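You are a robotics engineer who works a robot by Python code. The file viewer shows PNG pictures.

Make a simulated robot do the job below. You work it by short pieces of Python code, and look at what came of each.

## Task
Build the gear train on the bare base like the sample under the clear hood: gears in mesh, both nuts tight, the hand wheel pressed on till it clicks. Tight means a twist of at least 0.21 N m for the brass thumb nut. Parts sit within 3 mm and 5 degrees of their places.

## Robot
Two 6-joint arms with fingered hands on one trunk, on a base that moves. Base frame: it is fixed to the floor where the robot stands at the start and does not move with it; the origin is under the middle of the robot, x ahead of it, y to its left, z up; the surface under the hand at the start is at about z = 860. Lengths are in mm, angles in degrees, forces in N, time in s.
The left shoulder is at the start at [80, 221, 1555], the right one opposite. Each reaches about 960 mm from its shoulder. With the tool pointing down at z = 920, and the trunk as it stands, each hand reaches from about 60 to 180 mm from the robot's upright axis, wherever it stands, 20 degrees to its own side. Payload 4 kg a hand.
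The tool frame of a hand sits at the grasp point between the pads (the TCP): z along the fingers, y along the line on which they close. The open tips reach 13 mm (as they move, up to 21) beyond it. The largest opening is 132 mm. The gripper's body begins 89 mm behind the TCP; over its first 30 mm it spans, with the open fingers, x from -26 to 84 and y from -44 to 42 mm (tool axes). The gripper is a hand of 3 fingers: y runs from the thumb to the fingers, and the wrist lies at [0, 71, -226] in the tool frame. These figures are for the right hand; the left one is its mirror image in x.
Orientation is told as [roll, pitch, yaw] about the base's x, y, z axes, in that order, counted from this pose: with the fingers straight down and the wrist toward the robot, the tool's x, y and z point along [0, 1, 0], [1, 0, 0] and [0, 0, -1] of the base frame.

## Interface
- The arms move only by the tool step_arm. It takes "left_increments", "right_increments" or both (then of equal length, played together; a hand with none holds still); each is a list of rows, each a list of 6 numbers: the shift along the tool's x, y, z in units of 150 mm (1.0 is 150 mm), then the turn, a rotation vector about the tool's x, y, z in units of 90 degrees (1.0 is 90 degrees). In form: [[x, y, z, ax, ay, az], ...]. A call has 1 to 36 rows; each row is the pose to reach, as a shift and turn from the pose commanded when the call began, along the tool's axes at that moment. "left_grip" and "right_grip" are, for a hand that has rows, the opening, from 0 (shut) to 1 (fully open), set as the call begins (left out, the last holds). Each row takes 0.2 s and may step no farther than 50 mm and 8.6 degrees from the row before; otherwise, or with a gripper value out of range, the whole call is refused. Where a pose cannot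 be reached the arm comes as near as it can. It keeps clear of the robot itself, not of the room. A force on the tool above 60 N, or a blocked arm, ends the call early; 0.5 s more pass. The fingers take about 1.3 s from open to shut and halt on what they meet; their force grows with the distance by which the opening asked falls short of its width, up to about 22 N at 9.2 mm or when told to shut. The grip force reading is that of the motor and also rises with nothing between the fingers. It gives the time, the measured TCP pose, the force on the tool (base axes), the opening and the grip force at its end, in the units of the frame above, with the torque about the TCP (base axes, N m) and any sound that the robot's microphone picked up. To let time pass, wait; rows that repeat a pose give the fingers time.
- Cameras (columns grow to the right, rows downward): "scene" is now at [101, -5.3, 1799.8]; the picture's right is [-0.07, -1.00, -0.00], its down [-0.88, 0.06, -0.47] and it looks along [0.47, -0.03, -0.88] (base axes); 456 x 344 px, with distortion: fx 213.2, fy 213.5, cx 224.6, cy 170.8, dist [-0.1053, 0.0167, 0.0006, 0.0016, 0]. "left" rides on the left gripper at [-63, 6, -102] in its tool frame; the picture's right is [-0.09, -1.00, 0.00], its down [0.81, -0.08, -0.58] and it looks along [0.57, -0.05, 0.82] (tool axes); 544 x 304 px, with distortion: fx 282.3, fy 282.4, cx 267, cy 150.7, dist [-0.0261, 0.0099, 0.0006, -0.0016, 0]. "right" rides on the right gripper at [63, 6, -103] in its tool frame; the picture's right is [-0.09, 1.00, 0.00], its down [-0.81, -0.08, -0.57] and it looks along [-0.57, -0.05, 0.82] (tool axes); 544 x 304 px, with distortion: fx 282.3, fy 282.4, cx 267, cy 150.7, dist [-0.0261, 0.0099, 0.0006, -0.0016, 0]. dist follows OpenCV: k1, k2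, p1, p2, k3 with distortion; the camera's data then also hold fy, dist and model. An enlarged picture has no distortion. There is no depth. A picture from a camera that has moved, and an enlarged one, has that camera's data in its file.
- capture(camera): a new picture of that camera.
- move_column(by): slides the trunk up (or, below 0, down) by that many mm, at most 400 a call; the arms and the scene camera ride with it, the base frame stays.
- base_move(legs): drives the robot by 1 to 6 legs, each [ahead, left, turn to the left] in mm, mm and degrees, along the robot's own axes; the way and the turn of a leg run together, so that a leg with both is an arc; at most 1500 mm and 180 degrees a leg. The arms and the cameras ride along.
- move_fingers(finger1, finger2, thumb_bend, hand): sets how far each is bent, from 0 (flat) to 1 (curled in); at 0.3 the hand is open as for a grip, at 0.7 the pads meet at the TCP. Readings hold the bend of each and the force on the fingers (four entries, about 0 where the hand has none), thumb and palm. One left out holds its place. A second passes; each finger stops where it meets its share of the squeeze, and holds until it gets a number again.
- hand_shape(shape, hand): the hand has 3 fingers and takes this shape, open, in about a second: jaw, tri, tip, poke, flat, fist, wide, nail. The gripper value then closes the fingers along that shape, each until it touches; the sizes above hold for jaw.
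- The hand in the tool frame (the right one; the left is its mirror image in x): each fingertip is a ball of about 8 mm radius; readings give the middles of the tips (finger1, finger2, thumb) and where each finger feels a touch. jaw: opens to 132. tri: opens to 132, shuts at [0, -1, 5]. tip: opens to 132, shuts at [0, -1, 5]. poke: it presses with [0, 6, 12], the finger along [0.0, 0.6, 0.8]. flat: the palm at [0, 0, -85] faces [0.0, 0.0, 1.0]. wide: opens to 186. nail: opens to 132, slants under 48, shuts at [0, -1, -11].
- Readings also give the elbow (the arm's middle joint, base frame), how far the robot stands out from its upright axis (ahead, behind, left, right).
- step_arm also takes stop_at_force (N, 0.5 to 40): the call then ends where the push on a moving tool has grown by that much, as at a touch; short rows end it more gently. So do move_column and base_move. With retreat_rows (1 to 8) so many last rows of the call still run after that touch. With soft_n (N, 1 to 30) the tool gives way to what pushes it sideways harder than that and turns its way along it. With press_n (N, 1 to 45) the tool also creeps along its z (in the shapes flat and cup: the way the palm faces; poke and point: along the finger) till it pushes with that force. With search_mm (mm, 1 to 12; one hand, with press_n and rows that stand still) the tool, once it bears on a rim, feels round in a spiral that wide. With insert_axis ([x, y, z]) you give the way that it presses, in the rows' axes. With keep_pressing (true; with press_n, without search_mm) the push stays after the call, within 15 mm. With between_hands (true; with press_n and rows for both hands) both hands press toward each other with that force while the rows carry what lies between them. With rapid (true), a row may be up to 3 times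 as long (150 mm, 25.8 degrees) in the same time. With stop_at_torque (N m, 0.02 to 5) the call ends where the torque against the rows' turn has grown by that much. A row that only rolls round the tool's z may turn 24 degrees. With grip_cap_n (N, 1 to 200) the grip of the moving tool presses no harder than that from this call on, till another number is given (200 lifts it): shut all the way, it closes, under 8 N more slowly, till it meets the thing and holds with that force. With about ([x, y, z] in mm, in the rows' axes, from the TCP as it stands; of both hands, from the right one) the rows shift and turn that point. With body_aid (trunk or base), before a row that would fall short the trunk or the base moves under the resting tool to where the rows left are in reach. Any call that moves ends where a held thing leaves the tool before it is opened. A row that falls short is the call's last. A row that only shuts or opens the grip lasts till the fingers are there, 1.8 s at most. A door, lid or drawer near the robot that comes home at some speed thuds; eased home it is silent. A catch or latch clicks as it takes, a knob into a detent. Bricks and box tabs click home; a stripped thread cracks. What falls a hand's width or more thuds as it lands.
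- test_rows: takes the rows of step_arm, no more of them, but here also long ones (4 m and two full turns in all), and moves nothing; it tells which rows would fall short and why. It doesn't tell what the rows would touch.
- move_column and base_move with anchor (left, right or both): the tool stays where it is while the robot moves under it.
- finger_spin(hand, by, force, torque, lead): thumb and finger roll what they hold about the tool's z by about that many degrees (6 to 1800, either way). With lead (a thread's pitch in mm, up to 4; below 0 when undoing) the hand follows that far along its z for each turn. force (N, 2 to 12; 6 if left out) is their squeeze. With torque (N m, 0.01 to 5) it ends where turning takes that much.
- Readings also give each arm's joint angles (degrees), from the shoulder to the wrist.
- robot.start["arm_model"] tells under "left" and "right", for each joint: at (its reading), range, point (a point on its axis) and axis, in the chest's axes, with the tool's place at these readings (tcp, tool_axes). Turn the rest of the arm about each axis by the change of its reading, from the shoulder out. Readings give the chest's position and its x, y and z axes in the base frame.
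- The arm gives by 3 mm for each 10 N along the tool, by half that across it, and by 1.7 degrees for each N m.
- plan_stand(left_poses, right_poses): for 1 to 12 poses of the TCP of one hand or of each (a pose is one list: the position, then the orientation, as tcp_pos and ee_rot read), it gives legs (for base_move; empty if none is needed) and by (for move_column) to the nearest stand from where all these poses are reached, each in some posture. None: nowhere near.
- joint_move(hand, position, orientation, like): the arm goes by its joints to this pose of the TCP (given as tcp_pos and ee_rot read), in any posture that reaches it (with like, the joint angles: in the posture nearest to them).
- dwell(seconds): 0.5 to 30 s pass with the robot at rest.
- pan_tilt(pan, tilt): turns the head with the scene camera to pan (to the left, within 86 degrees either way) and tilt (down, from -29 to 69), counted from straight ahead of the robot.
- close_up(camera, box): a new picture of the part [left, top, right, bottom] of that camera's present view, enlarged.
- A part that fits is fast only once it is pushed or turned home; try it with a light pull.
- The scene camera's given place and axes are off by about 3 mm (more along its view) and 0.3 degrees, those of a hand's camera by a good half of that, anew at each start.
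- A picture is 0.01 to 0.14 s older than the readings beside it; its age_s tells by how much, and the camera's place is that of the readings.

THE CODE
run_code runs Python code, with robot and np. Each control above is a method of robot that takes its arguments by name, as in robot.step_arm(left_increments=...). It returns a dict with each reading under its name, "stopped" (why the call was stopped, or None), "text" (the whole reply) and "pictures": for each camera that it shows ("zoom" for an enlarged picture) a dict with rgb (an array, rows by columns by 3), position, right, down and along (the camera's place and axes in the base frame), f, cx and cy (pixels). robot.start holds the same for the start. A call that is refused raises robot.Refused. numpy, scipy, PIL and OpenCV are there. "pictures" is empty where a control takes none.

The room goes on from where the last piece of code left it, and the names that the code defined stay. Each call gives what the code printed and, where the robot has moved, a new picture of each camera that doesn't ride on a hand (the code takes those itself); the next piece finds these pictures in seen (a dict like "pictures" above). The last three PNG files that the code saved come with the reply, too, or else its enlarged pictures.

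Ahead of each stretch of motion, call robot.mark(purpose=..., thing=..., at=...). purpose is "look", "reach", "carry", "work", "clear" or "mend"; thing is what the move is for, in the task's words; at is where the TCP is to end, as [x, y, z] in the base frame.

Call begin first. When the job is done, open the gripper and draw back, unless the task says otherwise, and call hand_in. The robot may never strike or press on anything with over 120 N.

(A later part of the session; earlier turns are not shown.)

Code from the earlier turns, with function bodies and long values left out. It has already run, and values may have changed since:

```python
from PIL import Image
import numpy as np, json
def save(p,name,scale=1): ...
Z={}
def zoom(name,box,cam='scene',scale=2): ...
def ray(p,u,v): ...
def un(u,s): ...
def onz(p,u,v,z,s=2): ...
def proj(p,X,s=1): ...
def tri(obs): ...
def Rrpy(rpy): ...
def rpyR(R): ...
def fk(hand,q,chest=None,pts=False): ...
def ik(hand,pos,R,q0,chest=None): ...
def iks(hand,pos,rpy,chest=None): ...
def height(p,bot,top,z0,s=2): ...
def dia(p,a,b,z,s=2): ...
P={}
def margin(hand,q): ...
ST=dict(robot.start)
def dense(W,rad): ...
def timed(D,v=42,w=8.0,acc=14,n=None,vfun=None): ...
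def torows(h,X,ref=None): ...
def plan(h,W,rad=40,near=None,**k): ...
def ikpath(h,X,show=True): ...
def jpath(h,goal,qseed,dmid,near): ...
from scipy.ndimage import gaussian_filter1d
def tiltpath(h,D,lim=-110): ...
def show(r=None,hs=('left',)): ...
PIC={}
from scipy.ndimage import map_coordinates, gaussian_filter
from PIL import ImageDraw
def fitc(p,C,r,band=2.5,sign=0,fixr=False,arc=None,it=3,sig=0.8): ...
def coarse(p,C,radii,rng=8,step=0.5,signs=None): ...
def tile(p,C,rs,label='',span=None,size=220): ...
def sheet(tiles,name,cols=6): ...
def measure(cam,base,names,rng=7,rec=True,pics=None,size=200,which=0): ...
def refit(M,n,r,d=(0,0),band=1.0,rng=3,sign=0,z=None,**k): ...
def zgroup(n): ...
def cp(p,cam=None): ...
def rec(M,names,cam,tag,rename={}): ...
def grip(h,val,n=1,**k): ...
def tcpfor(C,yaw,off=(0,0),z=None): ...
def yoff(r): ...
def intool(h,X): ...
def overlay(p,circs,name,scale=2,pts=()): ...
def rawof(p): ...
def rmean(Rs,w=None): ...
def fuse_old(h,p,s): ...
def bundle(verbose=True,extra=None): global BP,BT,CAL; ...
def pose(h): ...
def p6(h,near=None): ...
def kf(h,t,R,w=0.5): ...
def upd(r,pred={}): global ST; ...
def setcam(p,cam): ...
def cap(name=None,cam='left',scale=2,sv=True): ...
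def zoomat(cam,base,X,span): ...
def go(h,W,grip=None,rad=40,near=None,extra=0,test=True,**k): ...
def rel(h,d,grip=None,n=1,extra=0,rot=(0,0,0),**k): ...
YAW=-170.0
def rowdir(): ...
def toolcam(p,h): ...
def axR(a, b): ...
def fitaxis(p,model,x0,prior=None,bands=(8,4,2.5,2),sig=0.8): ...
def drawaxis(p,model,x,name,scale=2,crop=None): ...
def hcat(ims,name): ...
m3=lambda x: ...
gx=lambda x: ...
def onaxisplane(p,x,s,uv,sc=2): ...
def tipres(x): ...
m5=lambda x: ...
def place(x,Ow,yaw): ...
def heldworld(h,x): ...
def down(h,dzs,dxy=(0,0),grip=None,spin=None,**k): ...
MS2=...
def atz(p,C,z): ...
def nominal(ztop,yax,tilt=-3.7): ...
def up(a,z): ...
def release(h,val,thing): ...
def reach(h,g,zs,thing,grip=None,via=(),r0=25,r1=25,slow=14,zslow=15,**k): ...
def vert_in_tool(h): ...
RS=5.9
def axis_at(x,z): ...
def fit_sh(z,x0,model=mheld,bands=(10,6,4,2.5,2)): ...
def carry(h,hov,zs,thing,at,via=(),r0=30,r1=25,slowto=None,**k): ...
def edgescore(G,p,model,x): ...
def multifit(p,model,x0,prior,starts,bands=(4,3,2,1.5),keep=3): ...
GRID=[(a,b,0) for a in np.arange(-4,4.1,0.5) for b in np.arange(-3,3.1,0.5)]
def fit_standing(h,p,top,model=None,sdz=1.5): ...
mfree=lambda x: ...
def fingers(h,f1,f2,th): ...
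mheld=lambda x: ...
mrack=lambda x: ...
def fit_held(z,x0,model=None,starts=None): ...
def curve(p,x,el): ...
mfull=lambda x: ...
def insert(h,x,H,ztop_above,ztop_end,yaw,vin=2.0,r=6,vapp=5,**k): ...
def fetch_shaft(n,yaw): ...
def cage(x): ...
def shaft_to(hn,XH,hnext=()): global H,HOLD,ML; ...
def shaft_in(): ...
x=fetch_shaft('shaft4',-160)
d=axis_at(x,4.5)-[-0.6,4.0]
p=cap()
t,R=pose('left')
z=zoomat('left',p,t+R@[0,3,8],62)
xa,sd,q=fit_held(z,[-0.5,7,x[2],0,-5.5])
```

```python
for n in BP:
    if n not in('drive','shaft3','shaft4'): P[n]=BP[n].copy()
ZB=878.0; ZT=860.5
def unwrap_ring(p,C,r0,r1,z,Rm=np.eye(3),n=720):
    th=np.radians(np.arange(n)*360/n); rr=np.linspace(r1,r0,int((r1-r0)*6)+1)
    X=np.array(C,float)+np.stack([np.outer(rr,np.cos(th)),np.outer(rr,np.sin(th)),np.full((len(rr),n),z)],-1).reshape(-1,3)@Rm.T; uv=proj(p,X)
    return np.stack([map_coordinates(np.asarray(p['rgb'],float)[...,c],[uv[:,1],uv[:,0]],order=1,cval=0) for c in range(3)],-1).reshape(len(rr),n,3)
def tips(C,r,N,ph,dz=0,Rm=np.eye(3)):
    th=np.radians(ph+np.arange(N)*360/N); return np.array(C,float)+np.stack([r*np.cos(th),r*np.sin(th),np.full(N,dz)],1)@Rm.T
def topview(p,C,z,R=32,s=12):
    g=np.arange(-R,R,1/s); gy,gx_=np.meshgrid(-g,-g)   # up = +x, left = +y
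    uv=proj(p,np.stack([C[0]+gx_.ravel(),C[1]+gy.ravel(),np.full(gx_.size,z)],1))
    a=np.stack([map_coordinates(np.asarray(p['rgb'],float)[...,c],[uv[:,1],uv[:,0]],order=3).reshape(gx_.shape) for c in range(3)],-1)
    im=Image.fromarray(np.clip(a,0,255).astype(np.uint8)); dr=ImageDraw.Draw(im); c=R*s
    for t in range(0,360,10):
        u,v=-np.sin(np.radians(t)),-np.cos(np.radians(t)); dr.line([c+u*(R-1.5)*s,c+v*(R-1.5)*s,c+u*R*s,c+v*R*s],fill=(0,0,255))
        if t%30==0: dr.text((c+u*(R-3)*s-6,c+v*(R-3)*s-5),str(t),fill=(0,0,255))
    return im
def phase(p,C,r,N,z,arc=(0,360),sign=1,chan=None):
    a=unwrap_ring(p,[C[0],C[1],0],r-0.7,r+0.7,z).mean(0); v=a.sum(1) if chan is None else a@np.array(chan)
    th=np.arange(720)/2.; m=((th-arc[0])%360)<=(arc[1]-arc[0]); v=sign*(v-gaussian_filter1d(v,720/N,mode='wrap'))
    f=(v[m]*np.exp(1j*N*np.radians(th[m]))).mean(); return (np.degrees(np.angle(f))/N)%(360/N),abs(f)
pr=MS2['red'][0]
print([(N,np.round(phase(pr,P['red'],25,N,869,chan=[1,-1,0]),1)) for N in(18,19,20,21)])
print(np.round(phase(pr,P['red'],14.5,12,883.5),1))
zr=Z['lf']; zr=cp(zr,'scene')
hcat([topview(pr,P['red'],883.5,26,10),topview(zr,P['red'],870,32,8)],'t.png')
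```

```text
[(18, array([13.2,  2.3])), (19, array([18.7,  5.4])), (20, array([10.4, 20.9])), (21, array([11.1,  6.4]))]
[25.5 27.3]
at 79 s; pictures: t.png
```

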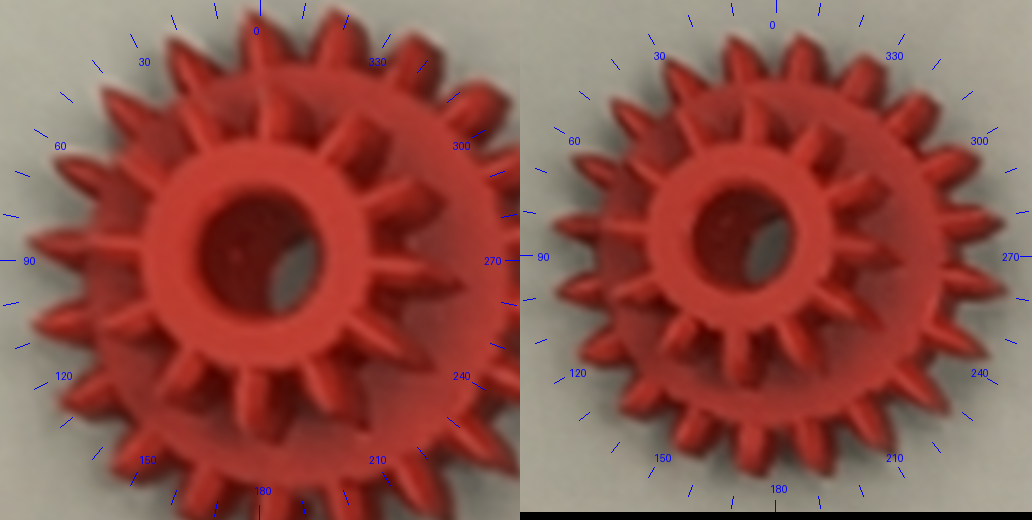

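```python
U,FAR=rowdir()
XG=nominal(1.7,0.8,-2.0); XG[0]=-0.5
release('left',0.38,'plain shaft')
g=place(XG,np.r_[P['red'][:2],883.7],-139.5); print(g)
reach('left',g,(1003,960),'red gear',r0=18,r1=35,via=[[340,-20,1003,0,-4,-158]],grip_cap_n=12); show()
p=cap('L14'); t,R=pose('left'); z=zoomat('left',p,t+R@[-4,0,10],62); PIC['g']=z; save(z,'t.png',2)
```

```text
[ 248.71  283.96  885.37    0.     -2.   -139.5 ]
left hand would fall short: row 17, 18, 19, 20 (row 17: the arm would meet the robot's body; short by 3.0 mm and 0.0 degrees; the last pose is in reach with the trunk moved by 50.0 mm; with body_aid the robot looks for a place from which the rows are in reach)
left fingertips at the last pose, as now bent (base frame): [[214.0, 270.0, 881.0], [230.0, 252.0, 881.0], [274.0, 305.0, 879.0]]
Traceback (most recent call last):
  File "code64", line 5, in <module>
    reach('left',g,(1003,960),'red gear',r0=18,r1=35,via=[[340,-20,1003,0,-4,-158]],grip_cap_n=12); show()
    ~~~~~^^^^^^^^^^^^^^^^^^^^^^^^^^^^^^^^^^^^^^^^^^^^^^^^^^^^^^^^^^^^^^^^^^^^^^^^^^^^^^^^^^^^^^^^^
  File "code37", line 15, in reach
    return go(h,W,grip=grip,rad=[(r0,45)]+[50]*len(via)+[(45,r1)],vfun=lambda x:slow if (np.hypot(*(x[:2]-g[:2]))<8 and x[2]<g[2]+zslow) else 44,**k)
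  File "code25", line 90, in go
    if 'every row is in reach' not in t: print(t); raise Exception('short')
                                                   ^^^^^^^^^^^^^^^^^^^^^^^^
Exception: short
at 80 s; pictures: scene
```

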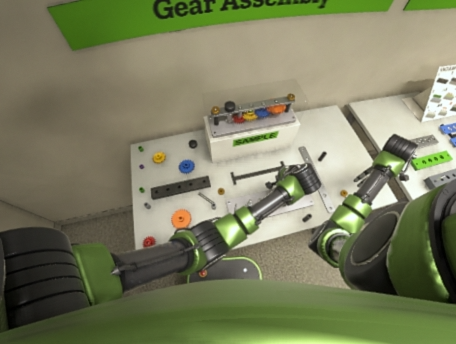

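```python
def test(h,W,**k):
    X=plan(h,W,**k); t=robot.test_rows(**{h+'_increments':torows(h,X)})['text'].split('\n')[0]; return len(X),t
a=p6('left',-170)
for yaw in(-169.5,-154.5,-139.5,-124.5,-109.5,-79.5):
    g=place(XG,np.r_[P['red'][:2],883.7],yaw)
    q,e,=ik('left',g[:3],Rrpy(g[3:]),[10,-40,0,127,-20,-50,-140],ST['chest position']); w=fk('left',q,ST['chest position'],True)[2]
    print(yaw,np.round(q),round(e),np.round(w[3]),test('left',[up(a,1003),[380,60,1003,0,-4,(yaw-170)/2],up(g,940),g],rad=40))
```

```text
-169.5 [   7.  -42.    0.  128.   -8.  -48. -172.] 31 [-146.  191. 1173.] (20, 'left hand would fall short: row 17, 18, 19, 20 (row 17: joint 6 at its end (1 is at the shoulder); short by 34.0 mm and 0.0 degrees; no clear posture reaches the last pose from here; it does with the base 100.0 mm ahead and 0.0 to the left; it does with the tool turned by [15.0, 3.0, -1.0] degrees about the base axes; with body_aid the robot looks for a place from which the rows are in reach)')
-154.5 [  18.  -41.    0.  128.   -6.  -49. -170.] 0 [-131.  151. 1169.] (20, "left hand would fall short: row 17, 18, 19, 20 (row 17: the arm would meet the robot's body; short by 4.0 mm and 0.0 degrees; no clear posture reaches the last pose from here; it does with the base 100.0 mm ahead and 0.0 to the left; it does with the tool turned by [5.0, 14.0, 0.0] degrees about the base axes; with body_aid the robot looks for a place from which the rows are in reach)")
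-139.5 [  11.  -40.    0.  128.  -22.  -55. -143.] 0 [-133.  178. 1166.] (20, "left hand would fall short: row 18, 19, 20 (row 18: the arm would meet the robot's body; short by 4.0 mm and 0.0 degrees; the last pose is in reach with the trunk moved by 50.0 mm; with body_aid the robot looks for a place from which the rows are in reach)")
-124.5 [   6.  -39.    0.  127.  -31.  -65. -123.] 0 [-126.  199. 1159.] (20, 'every row is in reach')
-109.5 [   2.  -36.    0.  126.  -36.  -77. -108.] 0 [-114.  211. 1151.] (20, 'every row is in reach')
-79.5 [  1. -31.   0. 124. -38. -98. -84.] 0 [ -84.  216. 1135.] (20, 'left hand would fall short: row 13 (row 13: joint 5 at its end (1 is at the shoulder); short by 39.0 mm and 7.0 degrees; another posture of the arm reaches the last pose; with body_aid the robot looks for a place from which the rows are in reach)')
at 80 s; pictures: scene
```

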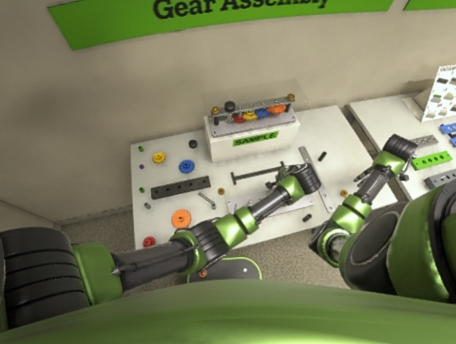

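```python
g=place(XG,np.r_[P['red'][:2],883.7],-109.5); print(g)
reach('left',g,(1003,945),'red gear',r0=18,r1=35,via=[[370,20,1003,0,-4,-142]],grip_cap_n=12); show()
p=cap('L14'); t,R=pose('left'); z=zoomat('left',p,t+R@[-4,0,10],62); PIC['g']=z; save(z,'t.png',2)
```

```text
[ 248.45  284.45  885.37    0.     -2.   -109.5 ]
t 84.9 stopped: None
left pos [247.2, 283.4, 885.6] rot [0.0, -2.2, -109.5] F [0.1, 0.7, -0.2] T [0.0, 0.01, -0.04] w 50.0 gf 0.0 ff [0.0, 0.0, 0.0, 0.1, 0.0, 0.0] tips [[-12.2, 33.8, 5.5], [12.5, 31.8, 5.3], [-0.2, -34.5, 3.8]] q [2.1, -37.2, 0.0, 126.8, -35.9, -76.6, -107.1]
{"left joints allow a turn about the tool's z of": [20.0, -50.0]}
at 85 s; pictures: scene, L14.png, t.png
```

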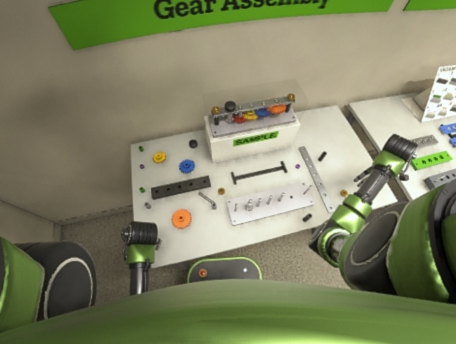

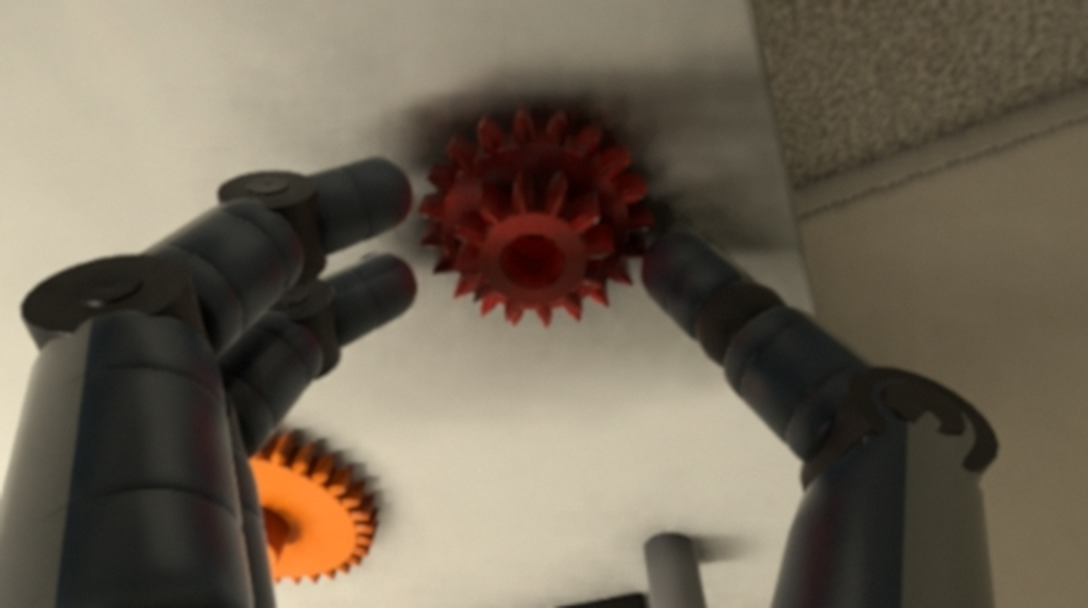

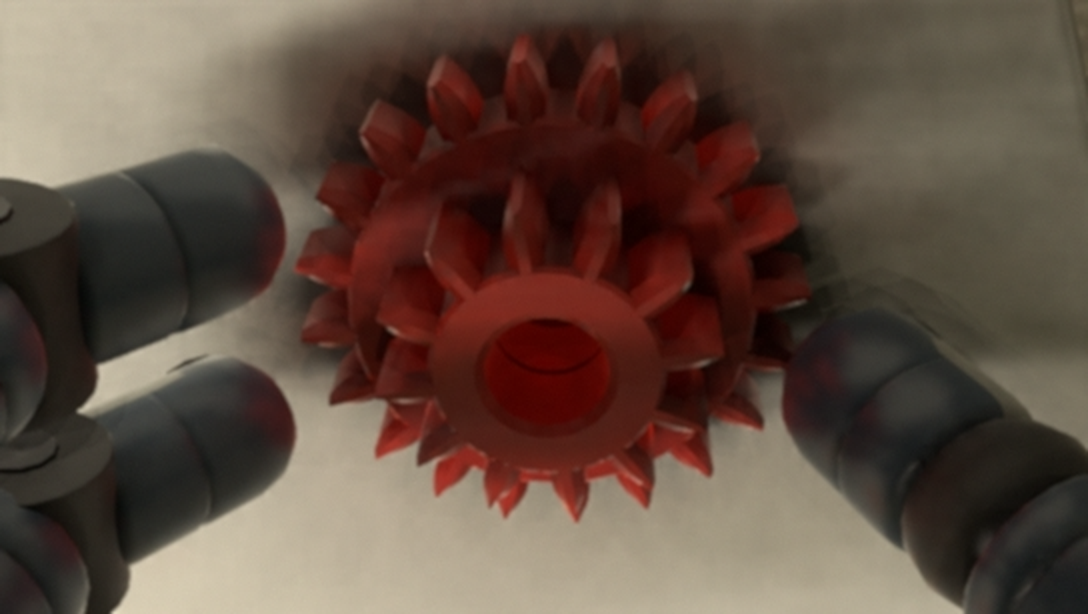

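```python
pg=toolcam(PIC['g'],'left'); a_,b_=vert_in_tool('left'); O=intool('left',np.r_[P['red'][:2],883.7]); print(O,a_,b_)
mg=lambda x:[('ring',0,x[5],0,354),('ring',x[6],x[7],-80,80),('ring',0,x[8],0,354),('ring',x[9],x[10],100,260)]
x,sd,q=multifit(pg,mg,[*O,a_,b_,7.2,1.1,6.1,11.7,12.5,21.7],lambda x:[(x[3]-a_)/.2,(x[4]-b_)/.2,(x[2]-O[2])/1,(x[6]-1.1)/.3,(x[5]-7.25)/.1,(x[10]-x[8]-10)/.1],GRID)
print(x,sd,q,heldworld('left',x)); xg=x
hcat([drawaxis(pg,mg,x,None,2,130)],'t.png')
```

```text
[-0.06 -0.48  0.93] 0.029514034988254455 -2.1425731158853183
[-0.4  -0.61  2.14 -0.05 -2.15  7.03  1.17  5.95 11.65 11.42 21.68] [0.47 0.06 0.77 0.19 0.19 0.06 0.25 0.14 0.1  0.47 0.15] 0.8 (array([247.37, 283.92, 882.48]), array([-0.,  0., -1.]))
at 85 s; pictures: t.png
```

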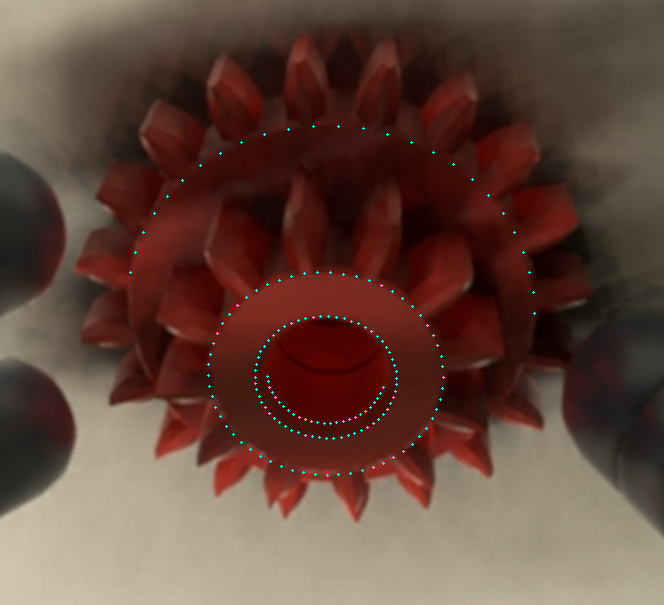

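```python
rel('left',[0.3,-1.3,0.8],grip=0.0,extra=7,grip_cap_n=12); show()
p=cap(); t,R=pose('left'); z=zoomat('left',p,t+R@[-4,0,10],62); PIC['g']=z; save(z,'t.png',2)
```

```text
t 86.5 stopped: None
left pos [246.6, 285.2, 885.3] rot [0.0, -2.2, -109.5] F [0.8, 0.6, 2.2] T [0.07, -0.01, 0.01] w 33.6 gf 12.0 ff [5.2, 5.9, 0.0, 0.0, 11.9, 0.0] tips [[-12.1, 24.9, 6.3], [11.9, 24.2, 5.2], [0.2, -25.4, 5.0]] q [2.3, -37.0, 0.0, 126.7, -35.9, -76.4, -107.3]
{'left_mean force': [0.09, 0.18, 0.96], 'left_touch': [[-12.0, 25.0, 13.6], [12.0, 24.1, 13.7], [3.0, -26.8, 13.5]], 'right_mean force': [-0.27, 0.01, -0.1], "left joints allow a turn about the tool's z of": [20.0, -50.0]}
at 87 s; pictures: scene, t.png
```

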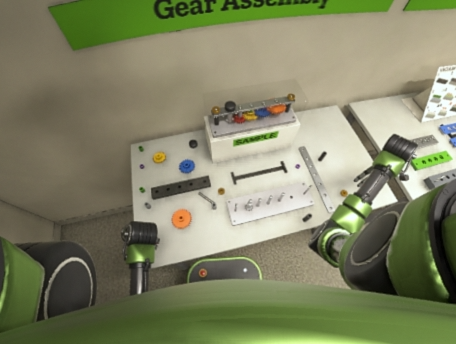

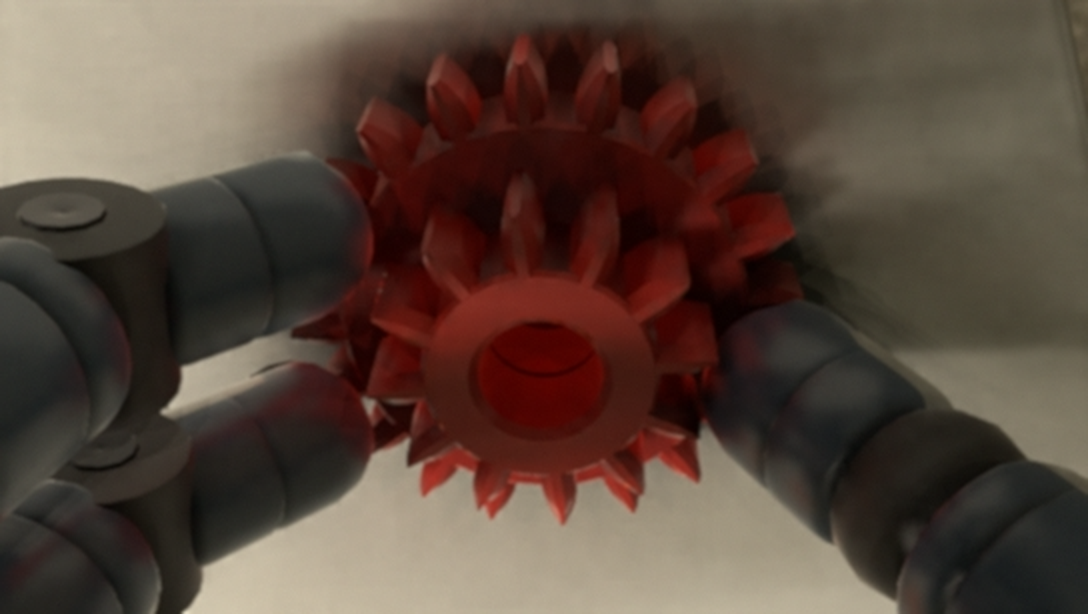

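```python
mg=lambda x:[('ring',0,7.03,0,354),('ring',1.17,5.95,-80,80),('ring',0,11.65,0,354),('ring',11.42,21.68,130,240)]
def fit_gear(z,x0,model=None,sdt=1.5,sdz=1.5):
    return multifit(toolcam(z,'left'),model or mg,x0,lambda x:[(x[3]-x0[3])/sdt,(x[4]-x0[4])/sdt,(x[2]-x0[2])/sdz],GRID)
x,sd,q=fit_gear(PIC['g'],xg[:5],sdt=.3); print(x,sd,q)
robot.mark(purpose='mend',thing='red gear',at=[247,285,887])
rel('left',[0,0,0],grip=0.30)
rel('left',[0.3,0,-1.8],grip=0.30)
rel('left',[0,0,0],grip=0.0,extra=4,grip_cap_n=12); show()
p=cap(); t,R=pose('left'); z=zoomat('left',p,t+R@[-4,0,10],62); PIC['g']=z
x,sd,q=fit_gear(z,x+[0,0,1.8,0,0]); print(x,sd,q); hcat([drawaxis(toolcam(z,'left'),mg,x,None,2,250)],'t.png')
```

```text
[-0.09  0.01  1.87 -0.16 -2.14] [0.15 0.04 0.26 0.26 0.28] 0.8395061728395061
t 89.9 stopped: None
left pos [248.6, 285.2, 886.5] rot [0.0, -2.2, -109.5] F [-0.2, 1.0, 1.1] T [0.0, 0.0, -0.01] w 27.7 gf 8.2 ff [5.2, 5.5, 0.1, 0.0, 8.0, 0.0] tips [[-11.8, 22.2, 4.6], [11.9, 21.5, 5.3], [-0.3, -22.7, 4.0]] q [2.4, -37.0, 0.0, 126.8, -35.8, -76.6, -107.5]
{'left_mean force': [0.0, -0.18, 0.45], 'left_touch': [[-9.2, 17.5, 7.5], [10.7, 16.5, 6.4], [2.9, -23.7, 13.3]], 'right_mean force': [0.16, -0.1, 0.21], "left joints allow a turn about the tool's z of": [20.0, -50.0]}
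[ 0.54  3.12  2.84 -1.13 -2.26] [0.15 0.04 0.26 0.5  0.68] 0.8395061728395061
at 90 s; pictures: scene, t.png
```

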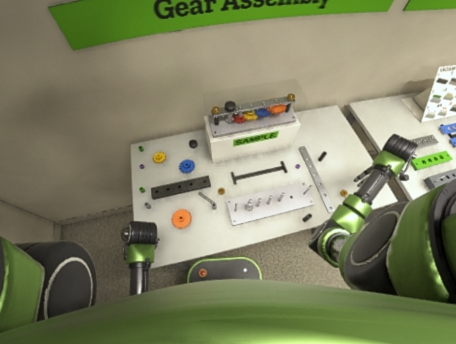

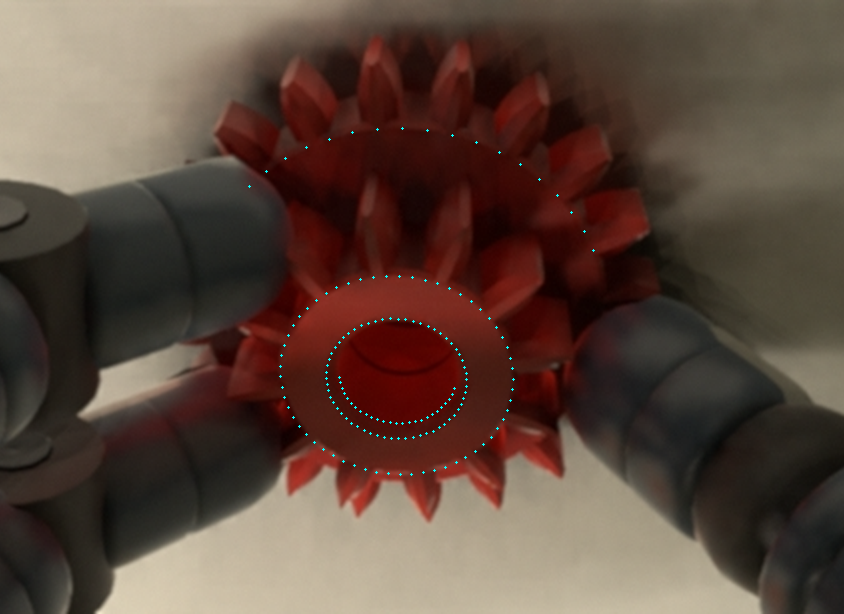

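```python
Cw,_=heldworld('left',x); print(Cw)
rel('left',[0,0,0],grip=0.28)
g=place(np.array([0.2,0.8,2.9,0,0.3]),Cw,-109.5); print(g,p6('left'))
go('left',[g],n=1,test=False)
rel('left',[0,0,0],grip=0.0,extra=4,grip_cap_n=10); show()
p=cap(); t,R=pose('left'); z=zoomat('left',p,t+R@[-4,0,10],62); PIC['g']=z
x,sd,q=fit_gear(z,[0.2,0.8,2.9,0,0.3]); print(x,sd,q); hcat([drawaxis(toolcam(z,'left'),mg,x,None,2,250)],'t.png')
```

```text
[247.53 281.28 883.31]
[ 247.6   282.09  886.21   -0.      0.3  -109.5 ] [ 248.25  284.68  886.17   -0.     -2.18 -109.5 ]
t 93.4 stopped: None
left pos [247.0, 282.7, 886.5] rot [0.0, 0.2, -109.6] F [-1.0, 0.0, 1.0] T [-0.02, -0.01, 0.01] w 28.4 gf 8.9 ff [4.5, 3.8, 0.1, 0.0, 7.8, 0.0] tips [[-12.0, 20.7, 4.7], [11.2, 20.5, 5.5], [-0.3, -20.9, 3.0]] q [-2.0, -37.6, 0.0, 126.6, -39.0, -78.1, -102.9]
{'left_mean force': [-0.24, 0.01, 0.6], 'left_touch': [[-9.7, 15.9, 6.3], [9.6, 14.6, 4.8], [0.1, -15.7, 3.6]], 'right_mean force': [0.11, -0.07, -0.02], "left joints allow a turn about the tool's z of": [30.0, -50.0]}
[ 0.7   1.48  3.13 -0.87 -1.  ] [0.15 0.04 0.26 0.5  0.68] 0.8518518518518519
at 93 s; pictures: scene, t.png
```

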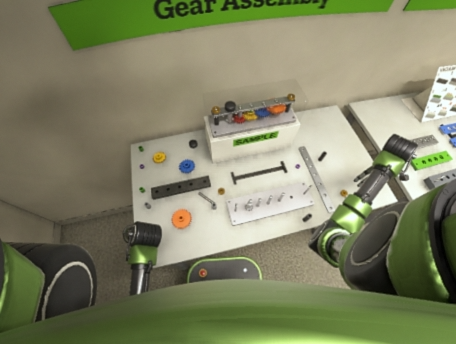

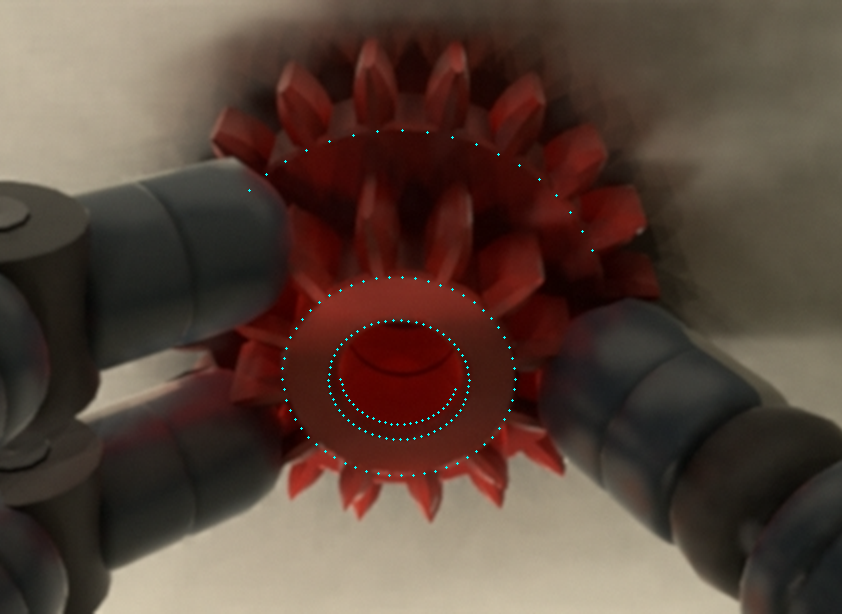

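```python
robot.mark(purpose='carry',thing='red gear',at=[float(P['h2'][0]),float(P['h2'][1]),904])
down('left',[-2,-5,-8],grip=0.0); show()
p=cap(); t,R=pose('left'); z=zoomat('left',p,t+R@[-4,0,10],62); PIC['g2']=z
x2,sd,q=fit_gear(z,x); print(x2,sd,q); hcat([drawaxis(toolcam(z,'left'),mg,x2,None,2,250)],'t.png')
```

```text
t 94.5 stopped: None
left pos [248.9, 282.2, 892.5] rot [-0.1, 0.2, -109.6] F [0.3, 1.1, -0.6] T [-0.01, -0.02, 0.0] w 27.4 gf 10.3 ff [4.5, 4.5, 0.1, 0.0, 9.1, 0.1] tips [[-12.2, 19.8, 5.4], [11.8, 19.9, 4.9], [-0.3, -20.9, 3.0]] q [-2.0, -37.6, 0.0, 127.9, -38.9, -79.1, -103.7]
{'left_touch': [[-10.2, 15.9, 4.1], [10.3, 14.8, 6.2], [-0.5, -15.8, 4.0]], "left joints allow a turn about the tool's z of": [30.0, -50.0]}
[ 0.71  1.51  3.2  -1.27 -1.96] [0.16 0.05 0.28 0.55 0.7 ] 0.8395061728395061
at 95 s; pictures: scene, t.png
```

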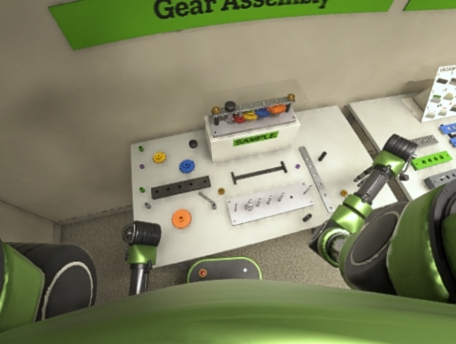

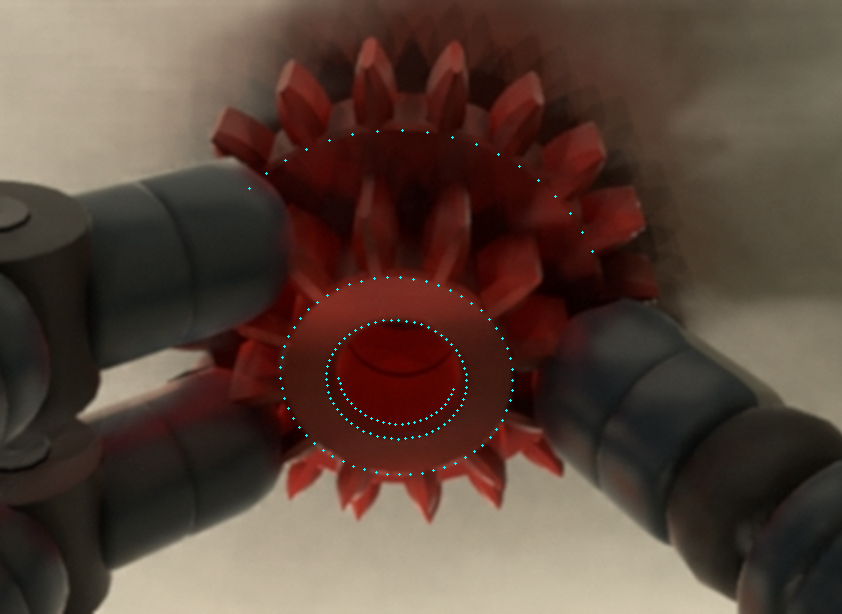

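```python
XR_=np.array([0.6,1.4,3.15,-0.2,-0.3])
pg=toolcam(PIC['g2'],'left'); Cg=XR_[:3]
print('red big (tool)',phase(pg,Cg,25.5,20,15.2,arc=(126,234),chan=[1,0,0]),phase(pg,Cg,26.3,20,14.8,arc=(-36,36),chan=[1,-2,0]))
print('red small (tool)',phase(pg,Cg,14,12,3.4,arc=(120,240),chan=[1,0,0]))
S4=cap('S4','scene',sv=False); zs=zoomat('scene',S4,np.r_[P['h2'][:2],900],120); PIC['sc']=zs; save(zs,'t2.png',2)
# drive pinion from the last hand pictures
for k in('L10','L8'):
    print(k,phase(PIC[k],P['h1'],15,12,889,arc=(-110,20)))
hcat([topview(zs,P['h1'],889.5,24,10),topview(PIC['L10'],P['h1'],889.5,24,10)],'t.png')
```

```text
red big (tool) (np.float64(2.6584196055749887), np.float64(5.262836781635421)) (np.float64(5.721242086967272), np.float64(14.428104037433005))
red small (tool) (np.float64(13.899237279197946), np.float64(9.759765635139155))
L10 (np.float64(10.397128891628013), np.float64(12.3675586764741))
L8 (np.float64(7.30468361131143), np.float64(25.84372516218113))
at 95 s; pictures: t2.png, t.png
```

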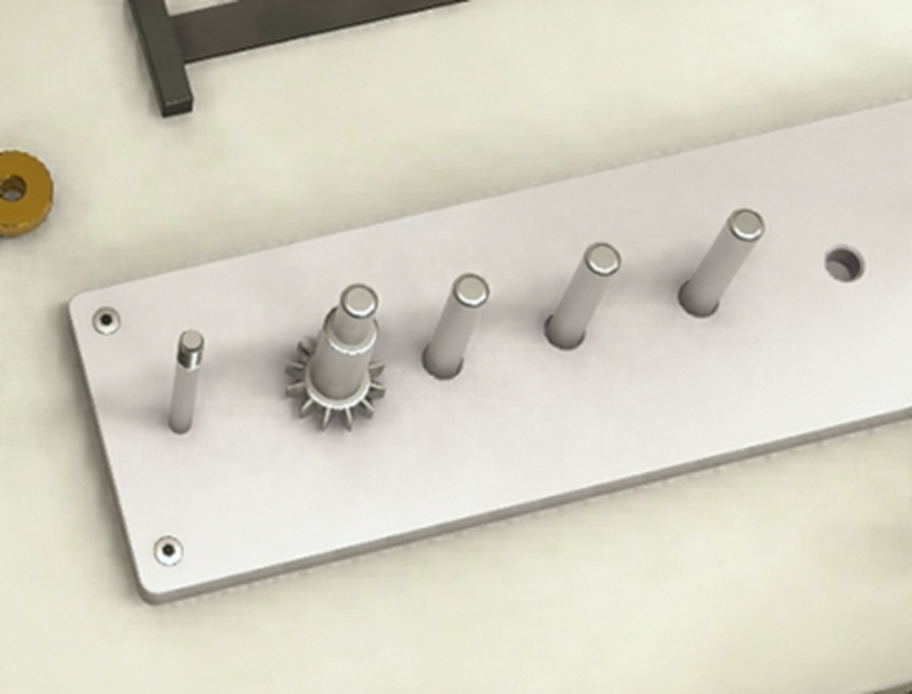

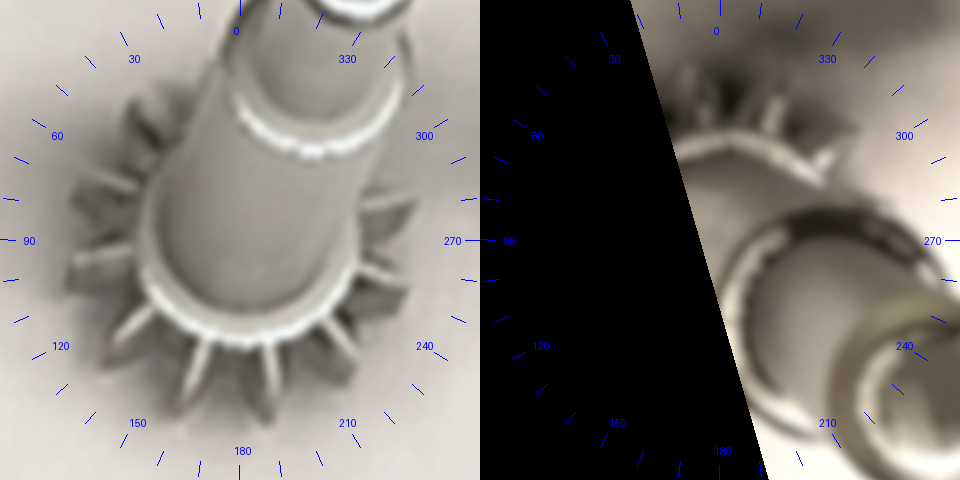

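```python
ZS=948.0
def shaft_top(p,n,z=ZS,h='left',r=RS,rng=5):
    """top of a standing shaft seen by a hand camera -> world point"""
    T0=np.r_[P[n][:2],z]; zz=zoomat(h,p,T0,30); a,b=vert_in_tool(h); O=intool(h,T0); pz=toolcam(zz,h)
    m=lambda x:[('ring',0,4.42*r/RS,0,354),('ring',0.47,r,0,354),('side',3,14,r,1),('side',3,14,r,-1)]
    R=pose(h)[1]
    x,sd,q=multifit(pz,m,[*O,a,b],lambda x:[(x[3]-a)/1,(x[4]-b)/1,(heldworld(h,x)[0][2]-z)/0.7],[(u,v,0) for u in np.arange(-rng,rng+.1,.5) for v in np.arange(-rng,rng+.1,.5)],bands=(6,4,3,2))
    W=heldworld(h,x)[0]; print('top',n,W,W-T0,'q %.2f'%q)
    return W,drawaxis(pz,m,x,None,1,50)
YG=-173.2
hov=place(XR_,np.r_[P['h2'][:2],ZS+35]-48*FAR,YG); print(hov)
via=up(hov,1000); via[:2]+=[-10,70]; via[5]=-166
carry('left',hov,975,'red gear',place(XR_,np.r_[P['h2'][:2],901],YG),via=[via],r0=45,r1=30,slowto=0,v=40,acc=10); show()
p=cap('L15'); W,im=shaft_top(p,'h2'); t,R=pose('left'); z=zoomat('left',p,t+R@[-4,0,10],62); x3,sd,q=fit_gear(z,x2); print(x3,q)
hcat([im,drawaxis(toolcam(z,'left'),mg,x3,None,1,120)],'t.png')
```

```text
[ 324.88 -165.89  986.14    0.2    -0.3  -173.2 ]
t 98.6 stopped: None
left pos [324.4, -166.3, 985.0] rot [-0.1, 0.0, -173.1] F [-0.5, 0.2, -0.2] T [0.02, -0.03, 0.04] w 27.6 gf 10.2 ff [4.3, 4.6, 0.1, 0.0, 9.3, 0.0] tips [[-12.2, 19.8, 5.4], [11.8, 19.9, 4.9], [-0.3, -20.9, 3.0]] q [-66.1, 9.8, 0.0, 103.4, -38.4, -97.4, -117.5]
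{'left_touch': [[-10.3, 14.5, 5.1], [10.8, 15.1, 5.0], [0.4, -15.5, 2.6]], "left joints allow a turn about the tool's z of": [50.0, -30.0]}
top h2 [ 369.54 -158.34  948.3 ] [-1.28 -0.07  0.3 ] q 0.69
[ 0.32  1.34  2.67 -1.16 -1.57] 0.8888888888888888
at 99 s; pictures: scene, L15.png, t.png
```

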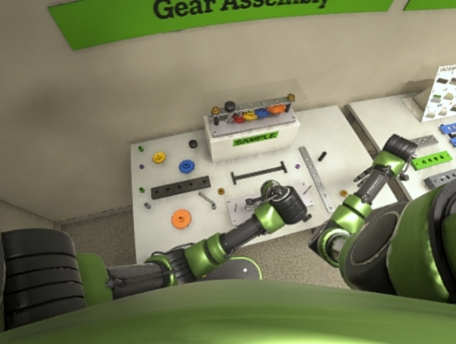

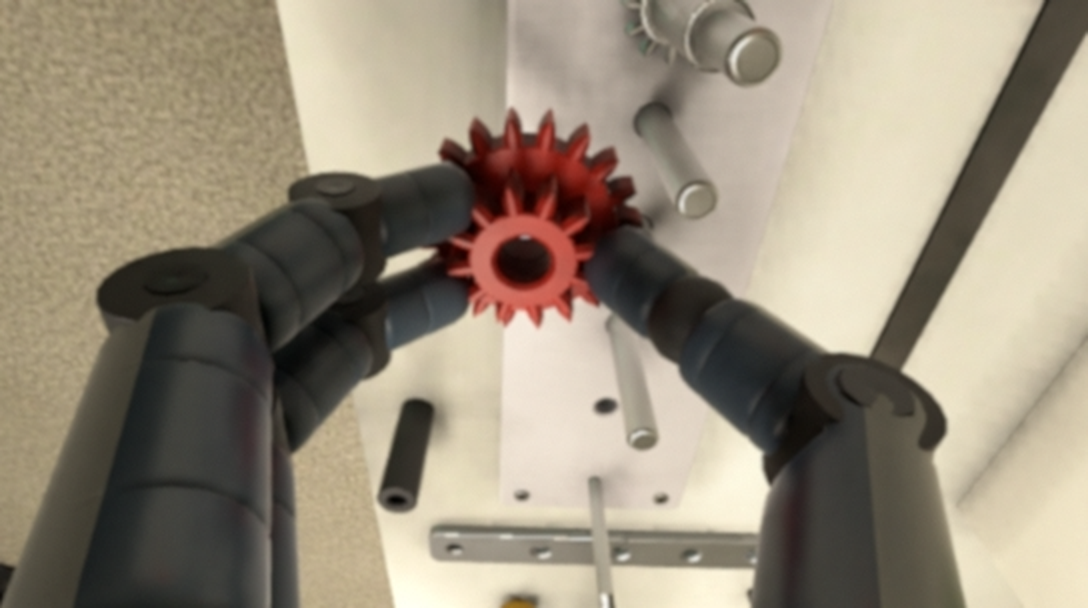

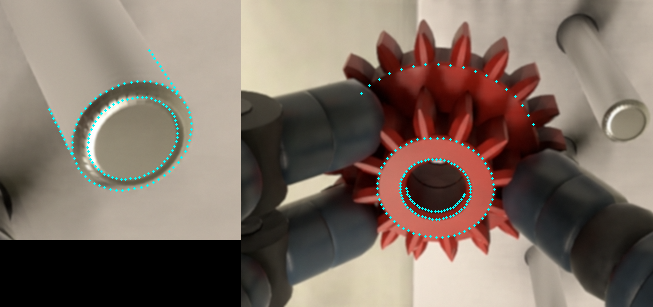

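```python
def slide_on(h,x,W,hole,L,ztop_end,yaw,zshaft=ZS,force=5,zmesh=None,clear=3,vfast=9,vin=2.2,**k):
    """x: held top in tool; L: part's length; W: shaft top; ztop_end: last height of the part's top"""
    z0=zshaft+L; mid=(np.array(W[:2])+np.array(hole[:2]))/2
    a=place(x,[W[0],W[1],z0+clear+6],yaw); b=place(x,[W[0],W[1],z0-7],yaw); c=place(x,[*mid,ztop_end],yaw); dz=a[2]-(z0+clear+6)
    zslow=(zmesh if zmesh is not None else ztop_end+6)
    def vf(p):
        zt=p[2]-dz
        if zt>z0+clear: return vfast
        if zt>z0-4: return vin
        return vfast if zt>zslow else vin
    return go(h,[a,b,c],rad=[(8,6),(2,2)],v=vfast,w=2,acc=5,vfun=vf,stop_at_force=force,**k)
XH=np.array([0.45,1.38,2.85,-0.5,-0.6])
slide_on('left',XH,W,P['h2'],23,898,YG,zmesh=914); show(); print(heldworld('left',XH))
p=cap('L16',sv=False); t,R=pose('left'); z=zoomat('left',p,t+R@[-10,0,10],80); PIC['g3']=z; save(z,'t.png',2)
```

```text
STOPPED stopped in row 25 (left hand): the force on the tool changed by as much as was asked; the commanded pose now lies on the row's line, as far along as the tool got
t 105.9 stopped: stopped in row 25 (left hand): the force on the tool changed by as much as was asked; the commanded pose now lies on the row's line, as far along as the tool got
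left pos [371.8, -157.5, 903.8] rot [0.7, -0.7, -173.0] F [0.3, -0.5, 1.4] T [0.02, -0.02, 0.02] w 26.9 gf 9.6 ff [4.9, 4.4, 0.0, 0.1, 9.6, 0.0] tips [[-12.2, 19.8, 5.4], [11.8, 19.9, 4.9], [-0.3, -20.9, 3.0]] q [-59.7, 9.3, 0.0, 90.4, -35.5, -82.8, -113.9]
{'left_touch': [[-11.2, 13.3, 5.3], [9.8, 15.1, 4.7], [0.5, -15.9, 4.4]], "left joints allow a turn about the tool's z of": [50.0, -50.0], 'stopped in row 25 (left hand)': "the force on the tool changed by as much as was asked; the commanded pose now lies on the row's line, as far along as the tool got"}
(array([ 370.45, -158.15,  900.97]), array([-0., -0., -1.]))
at 106 s; pictures: scene, t.png
```

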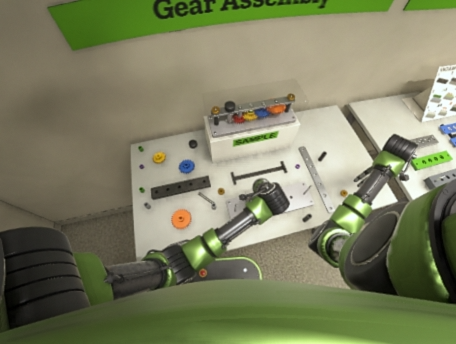

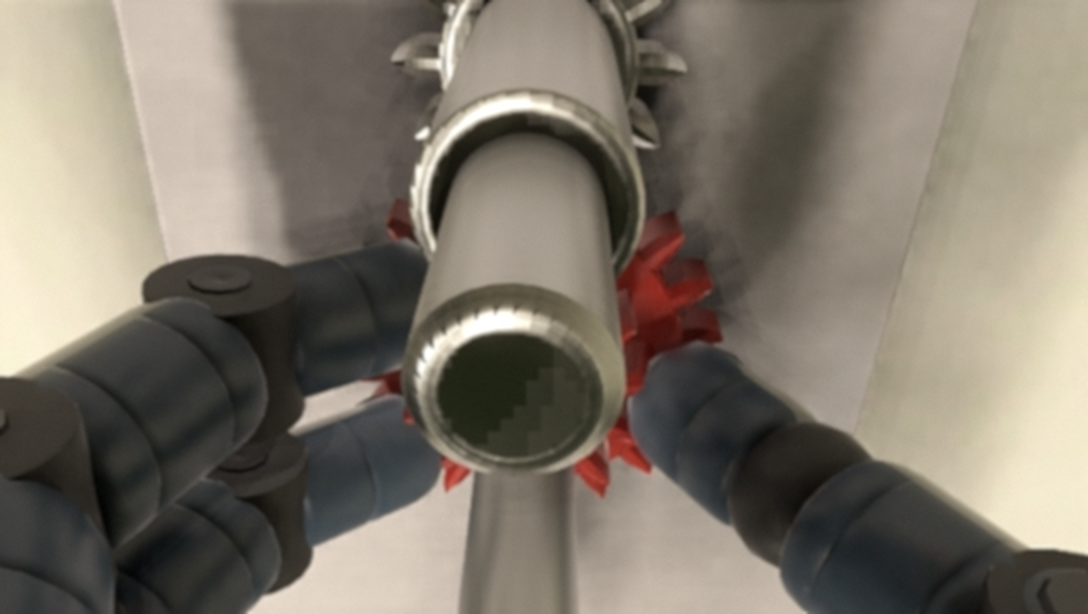

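```python
release('left',0.30,'red gear')
XP=nominal(-2.5,1.7,-3.4); XP[0]=-0.2
g=place(XP,P['greyA'],YAW); print(g)
reach('left',g,(1000,985),'grey spacer',r0=20,r1=30,grip_cap_n=8); show()
p=cap('L17',sv=False); t,R=pose('left'); z=zoomat('left',p,t+R@[0,2,10],56); PIC['g']=z
pg=toolcam(z,'left'); a_,b_=vert_in_tool('left'); O=intool('left',P['greyA']); print(O,a_,b_)
msf=lambda x:[('ring',0,x[5],0,354),('ring',1.1,x[5]-1.1,-80,80),('ring',0,x[6],0,354),('side',2,x[7]-2,x[6],1,25),('side',2,x[7]-2,x[6],-1,25),('ring',x[7],x[6],100,260)]
x,sd,q=multifit(pg,msf,[*O,a_,b_,7.1,9.3,34.5],lambda x:[(x[3]-a_)/.2,(x[4]-b_)/.2,(x[2]-O[2])/.7],GRID)
print(x,sd,q,heldworld('left',x)); hcat([drawaxis(pg,msf,x,None,2,200)],'t.png')
```

```text
[ 382.41   22.37  892.3     0.     -3.4  -170.  ]
t 109.9 stopped: None
left pos [381.2, 23.0, 891.7] rot [0.0, -3.5, -170.1] F [-0.6, 0.4, -0.7] T [0.0, 0.0, 0.0] w 39.6 gf 0.2 ff [0.0, 0.0, 0.1, 0.0, 0.1, 0.0] tips [[-11.7, 27.6, 5.3], [12.7, 27.9, 4.9], [-0.1, -29.4, 3.2]] q [-40.2, -9.3, 0.0, 109.6, -28.0, -76.5, -129.1]
{"left joints allow a turn about the tool's z of": [30.0, -60.0]}
[ 0.62  1.47 -2.48] 0.036527001345402835 -3.4575200457199733
[ 0.18  3.01 -2.35 -0.13 -3.49  7.2   9.74 36.14] [0.44 0.03 0.69 0.18 0.1  0.06 0.07 0.47] 0.9363636363636364 (array([378.84,  22.39, 894.89]), array([ 0.,  0., -1.]))
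at 110 s; pictures: scene, t.png
```

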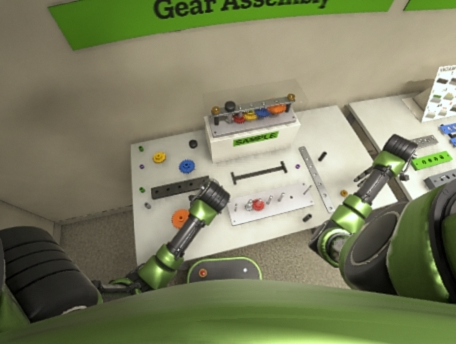

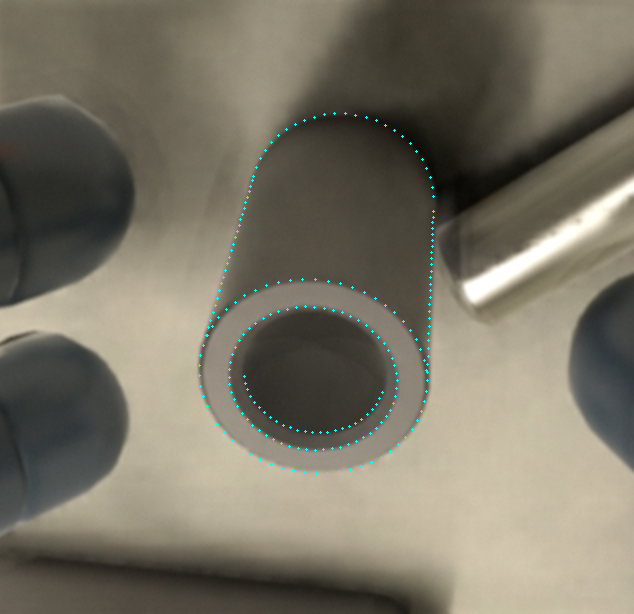

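```python
save(PIC['L17'],'t2.png',2)
RSP=9.74
def mspacer(L,full=True):
    return lambda x:[('ring',0,7.2,0,354),('ring',1.1,6.1,-80,80),('ring',0.2,RSP-0.1,0,354)]+([('side',L*0.6,L-1,RSP,-1,10),('ring',L-0.2,RSP,170,260)] if full else [])
d=axis_at(x,4.5)-[-0.2,1.6]; print(d)
rel('left',[d[0],d[1],0],grip=0.0,extra=7,grip_cap_n=8); show()
p=cap(); t,R=pose('left'); z=zoomat('left',p,t+R@[0,2,10],56); PIC['g']=z
x2,sd,q=fit_gear(z,[-0.2,2.0,x[2],x[3],x[4]],mspacer(36)); print(x2,sd,q); hcat([drawaxis(toolcam(z,'left'),mspacer(36),x2,None,2,200)],'t.png')
```

```text
[0.37 0.99]
t 111.6 stopped: None
left pos [381.8, 24.4, 893.1] rot [0.0, -3.5, -170.1] F [0.2, 0.2, -0.2] T [-0.03, -0.03, 0.02] w 10.1 gf 7.9 ff [4.0, 3.9, 0.1, 0.0, 7.6, 0.0] tips [[-12.3, 14.8, 5.5], [11.6, 14.6, 5.1], [-0.1, -12.2, 3.6]] q [-40.4, -9.4, 0.0, 109.6, -28.1, -76.5, -128.9]
{'left_mean force': [-0.06, 0.03, 0.4], 'left_touch': [[-5.6, 12.0, 4.6], [6.5, 11.5, 4.6], [-0.3, -6.6, 3.8]], 'right_mean force': [-0.1, -0.07, -0.1], "left joints allow a turn about the tool's z of": [30.0, -60.0]}
[ 0.11  4.75 -3.58 -0.23 -5.12] [0.16 0.03 0.25 0.23 0.19] 0.9585798816568047
at 112 s; pictures: scene, t2.png, t.png
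```

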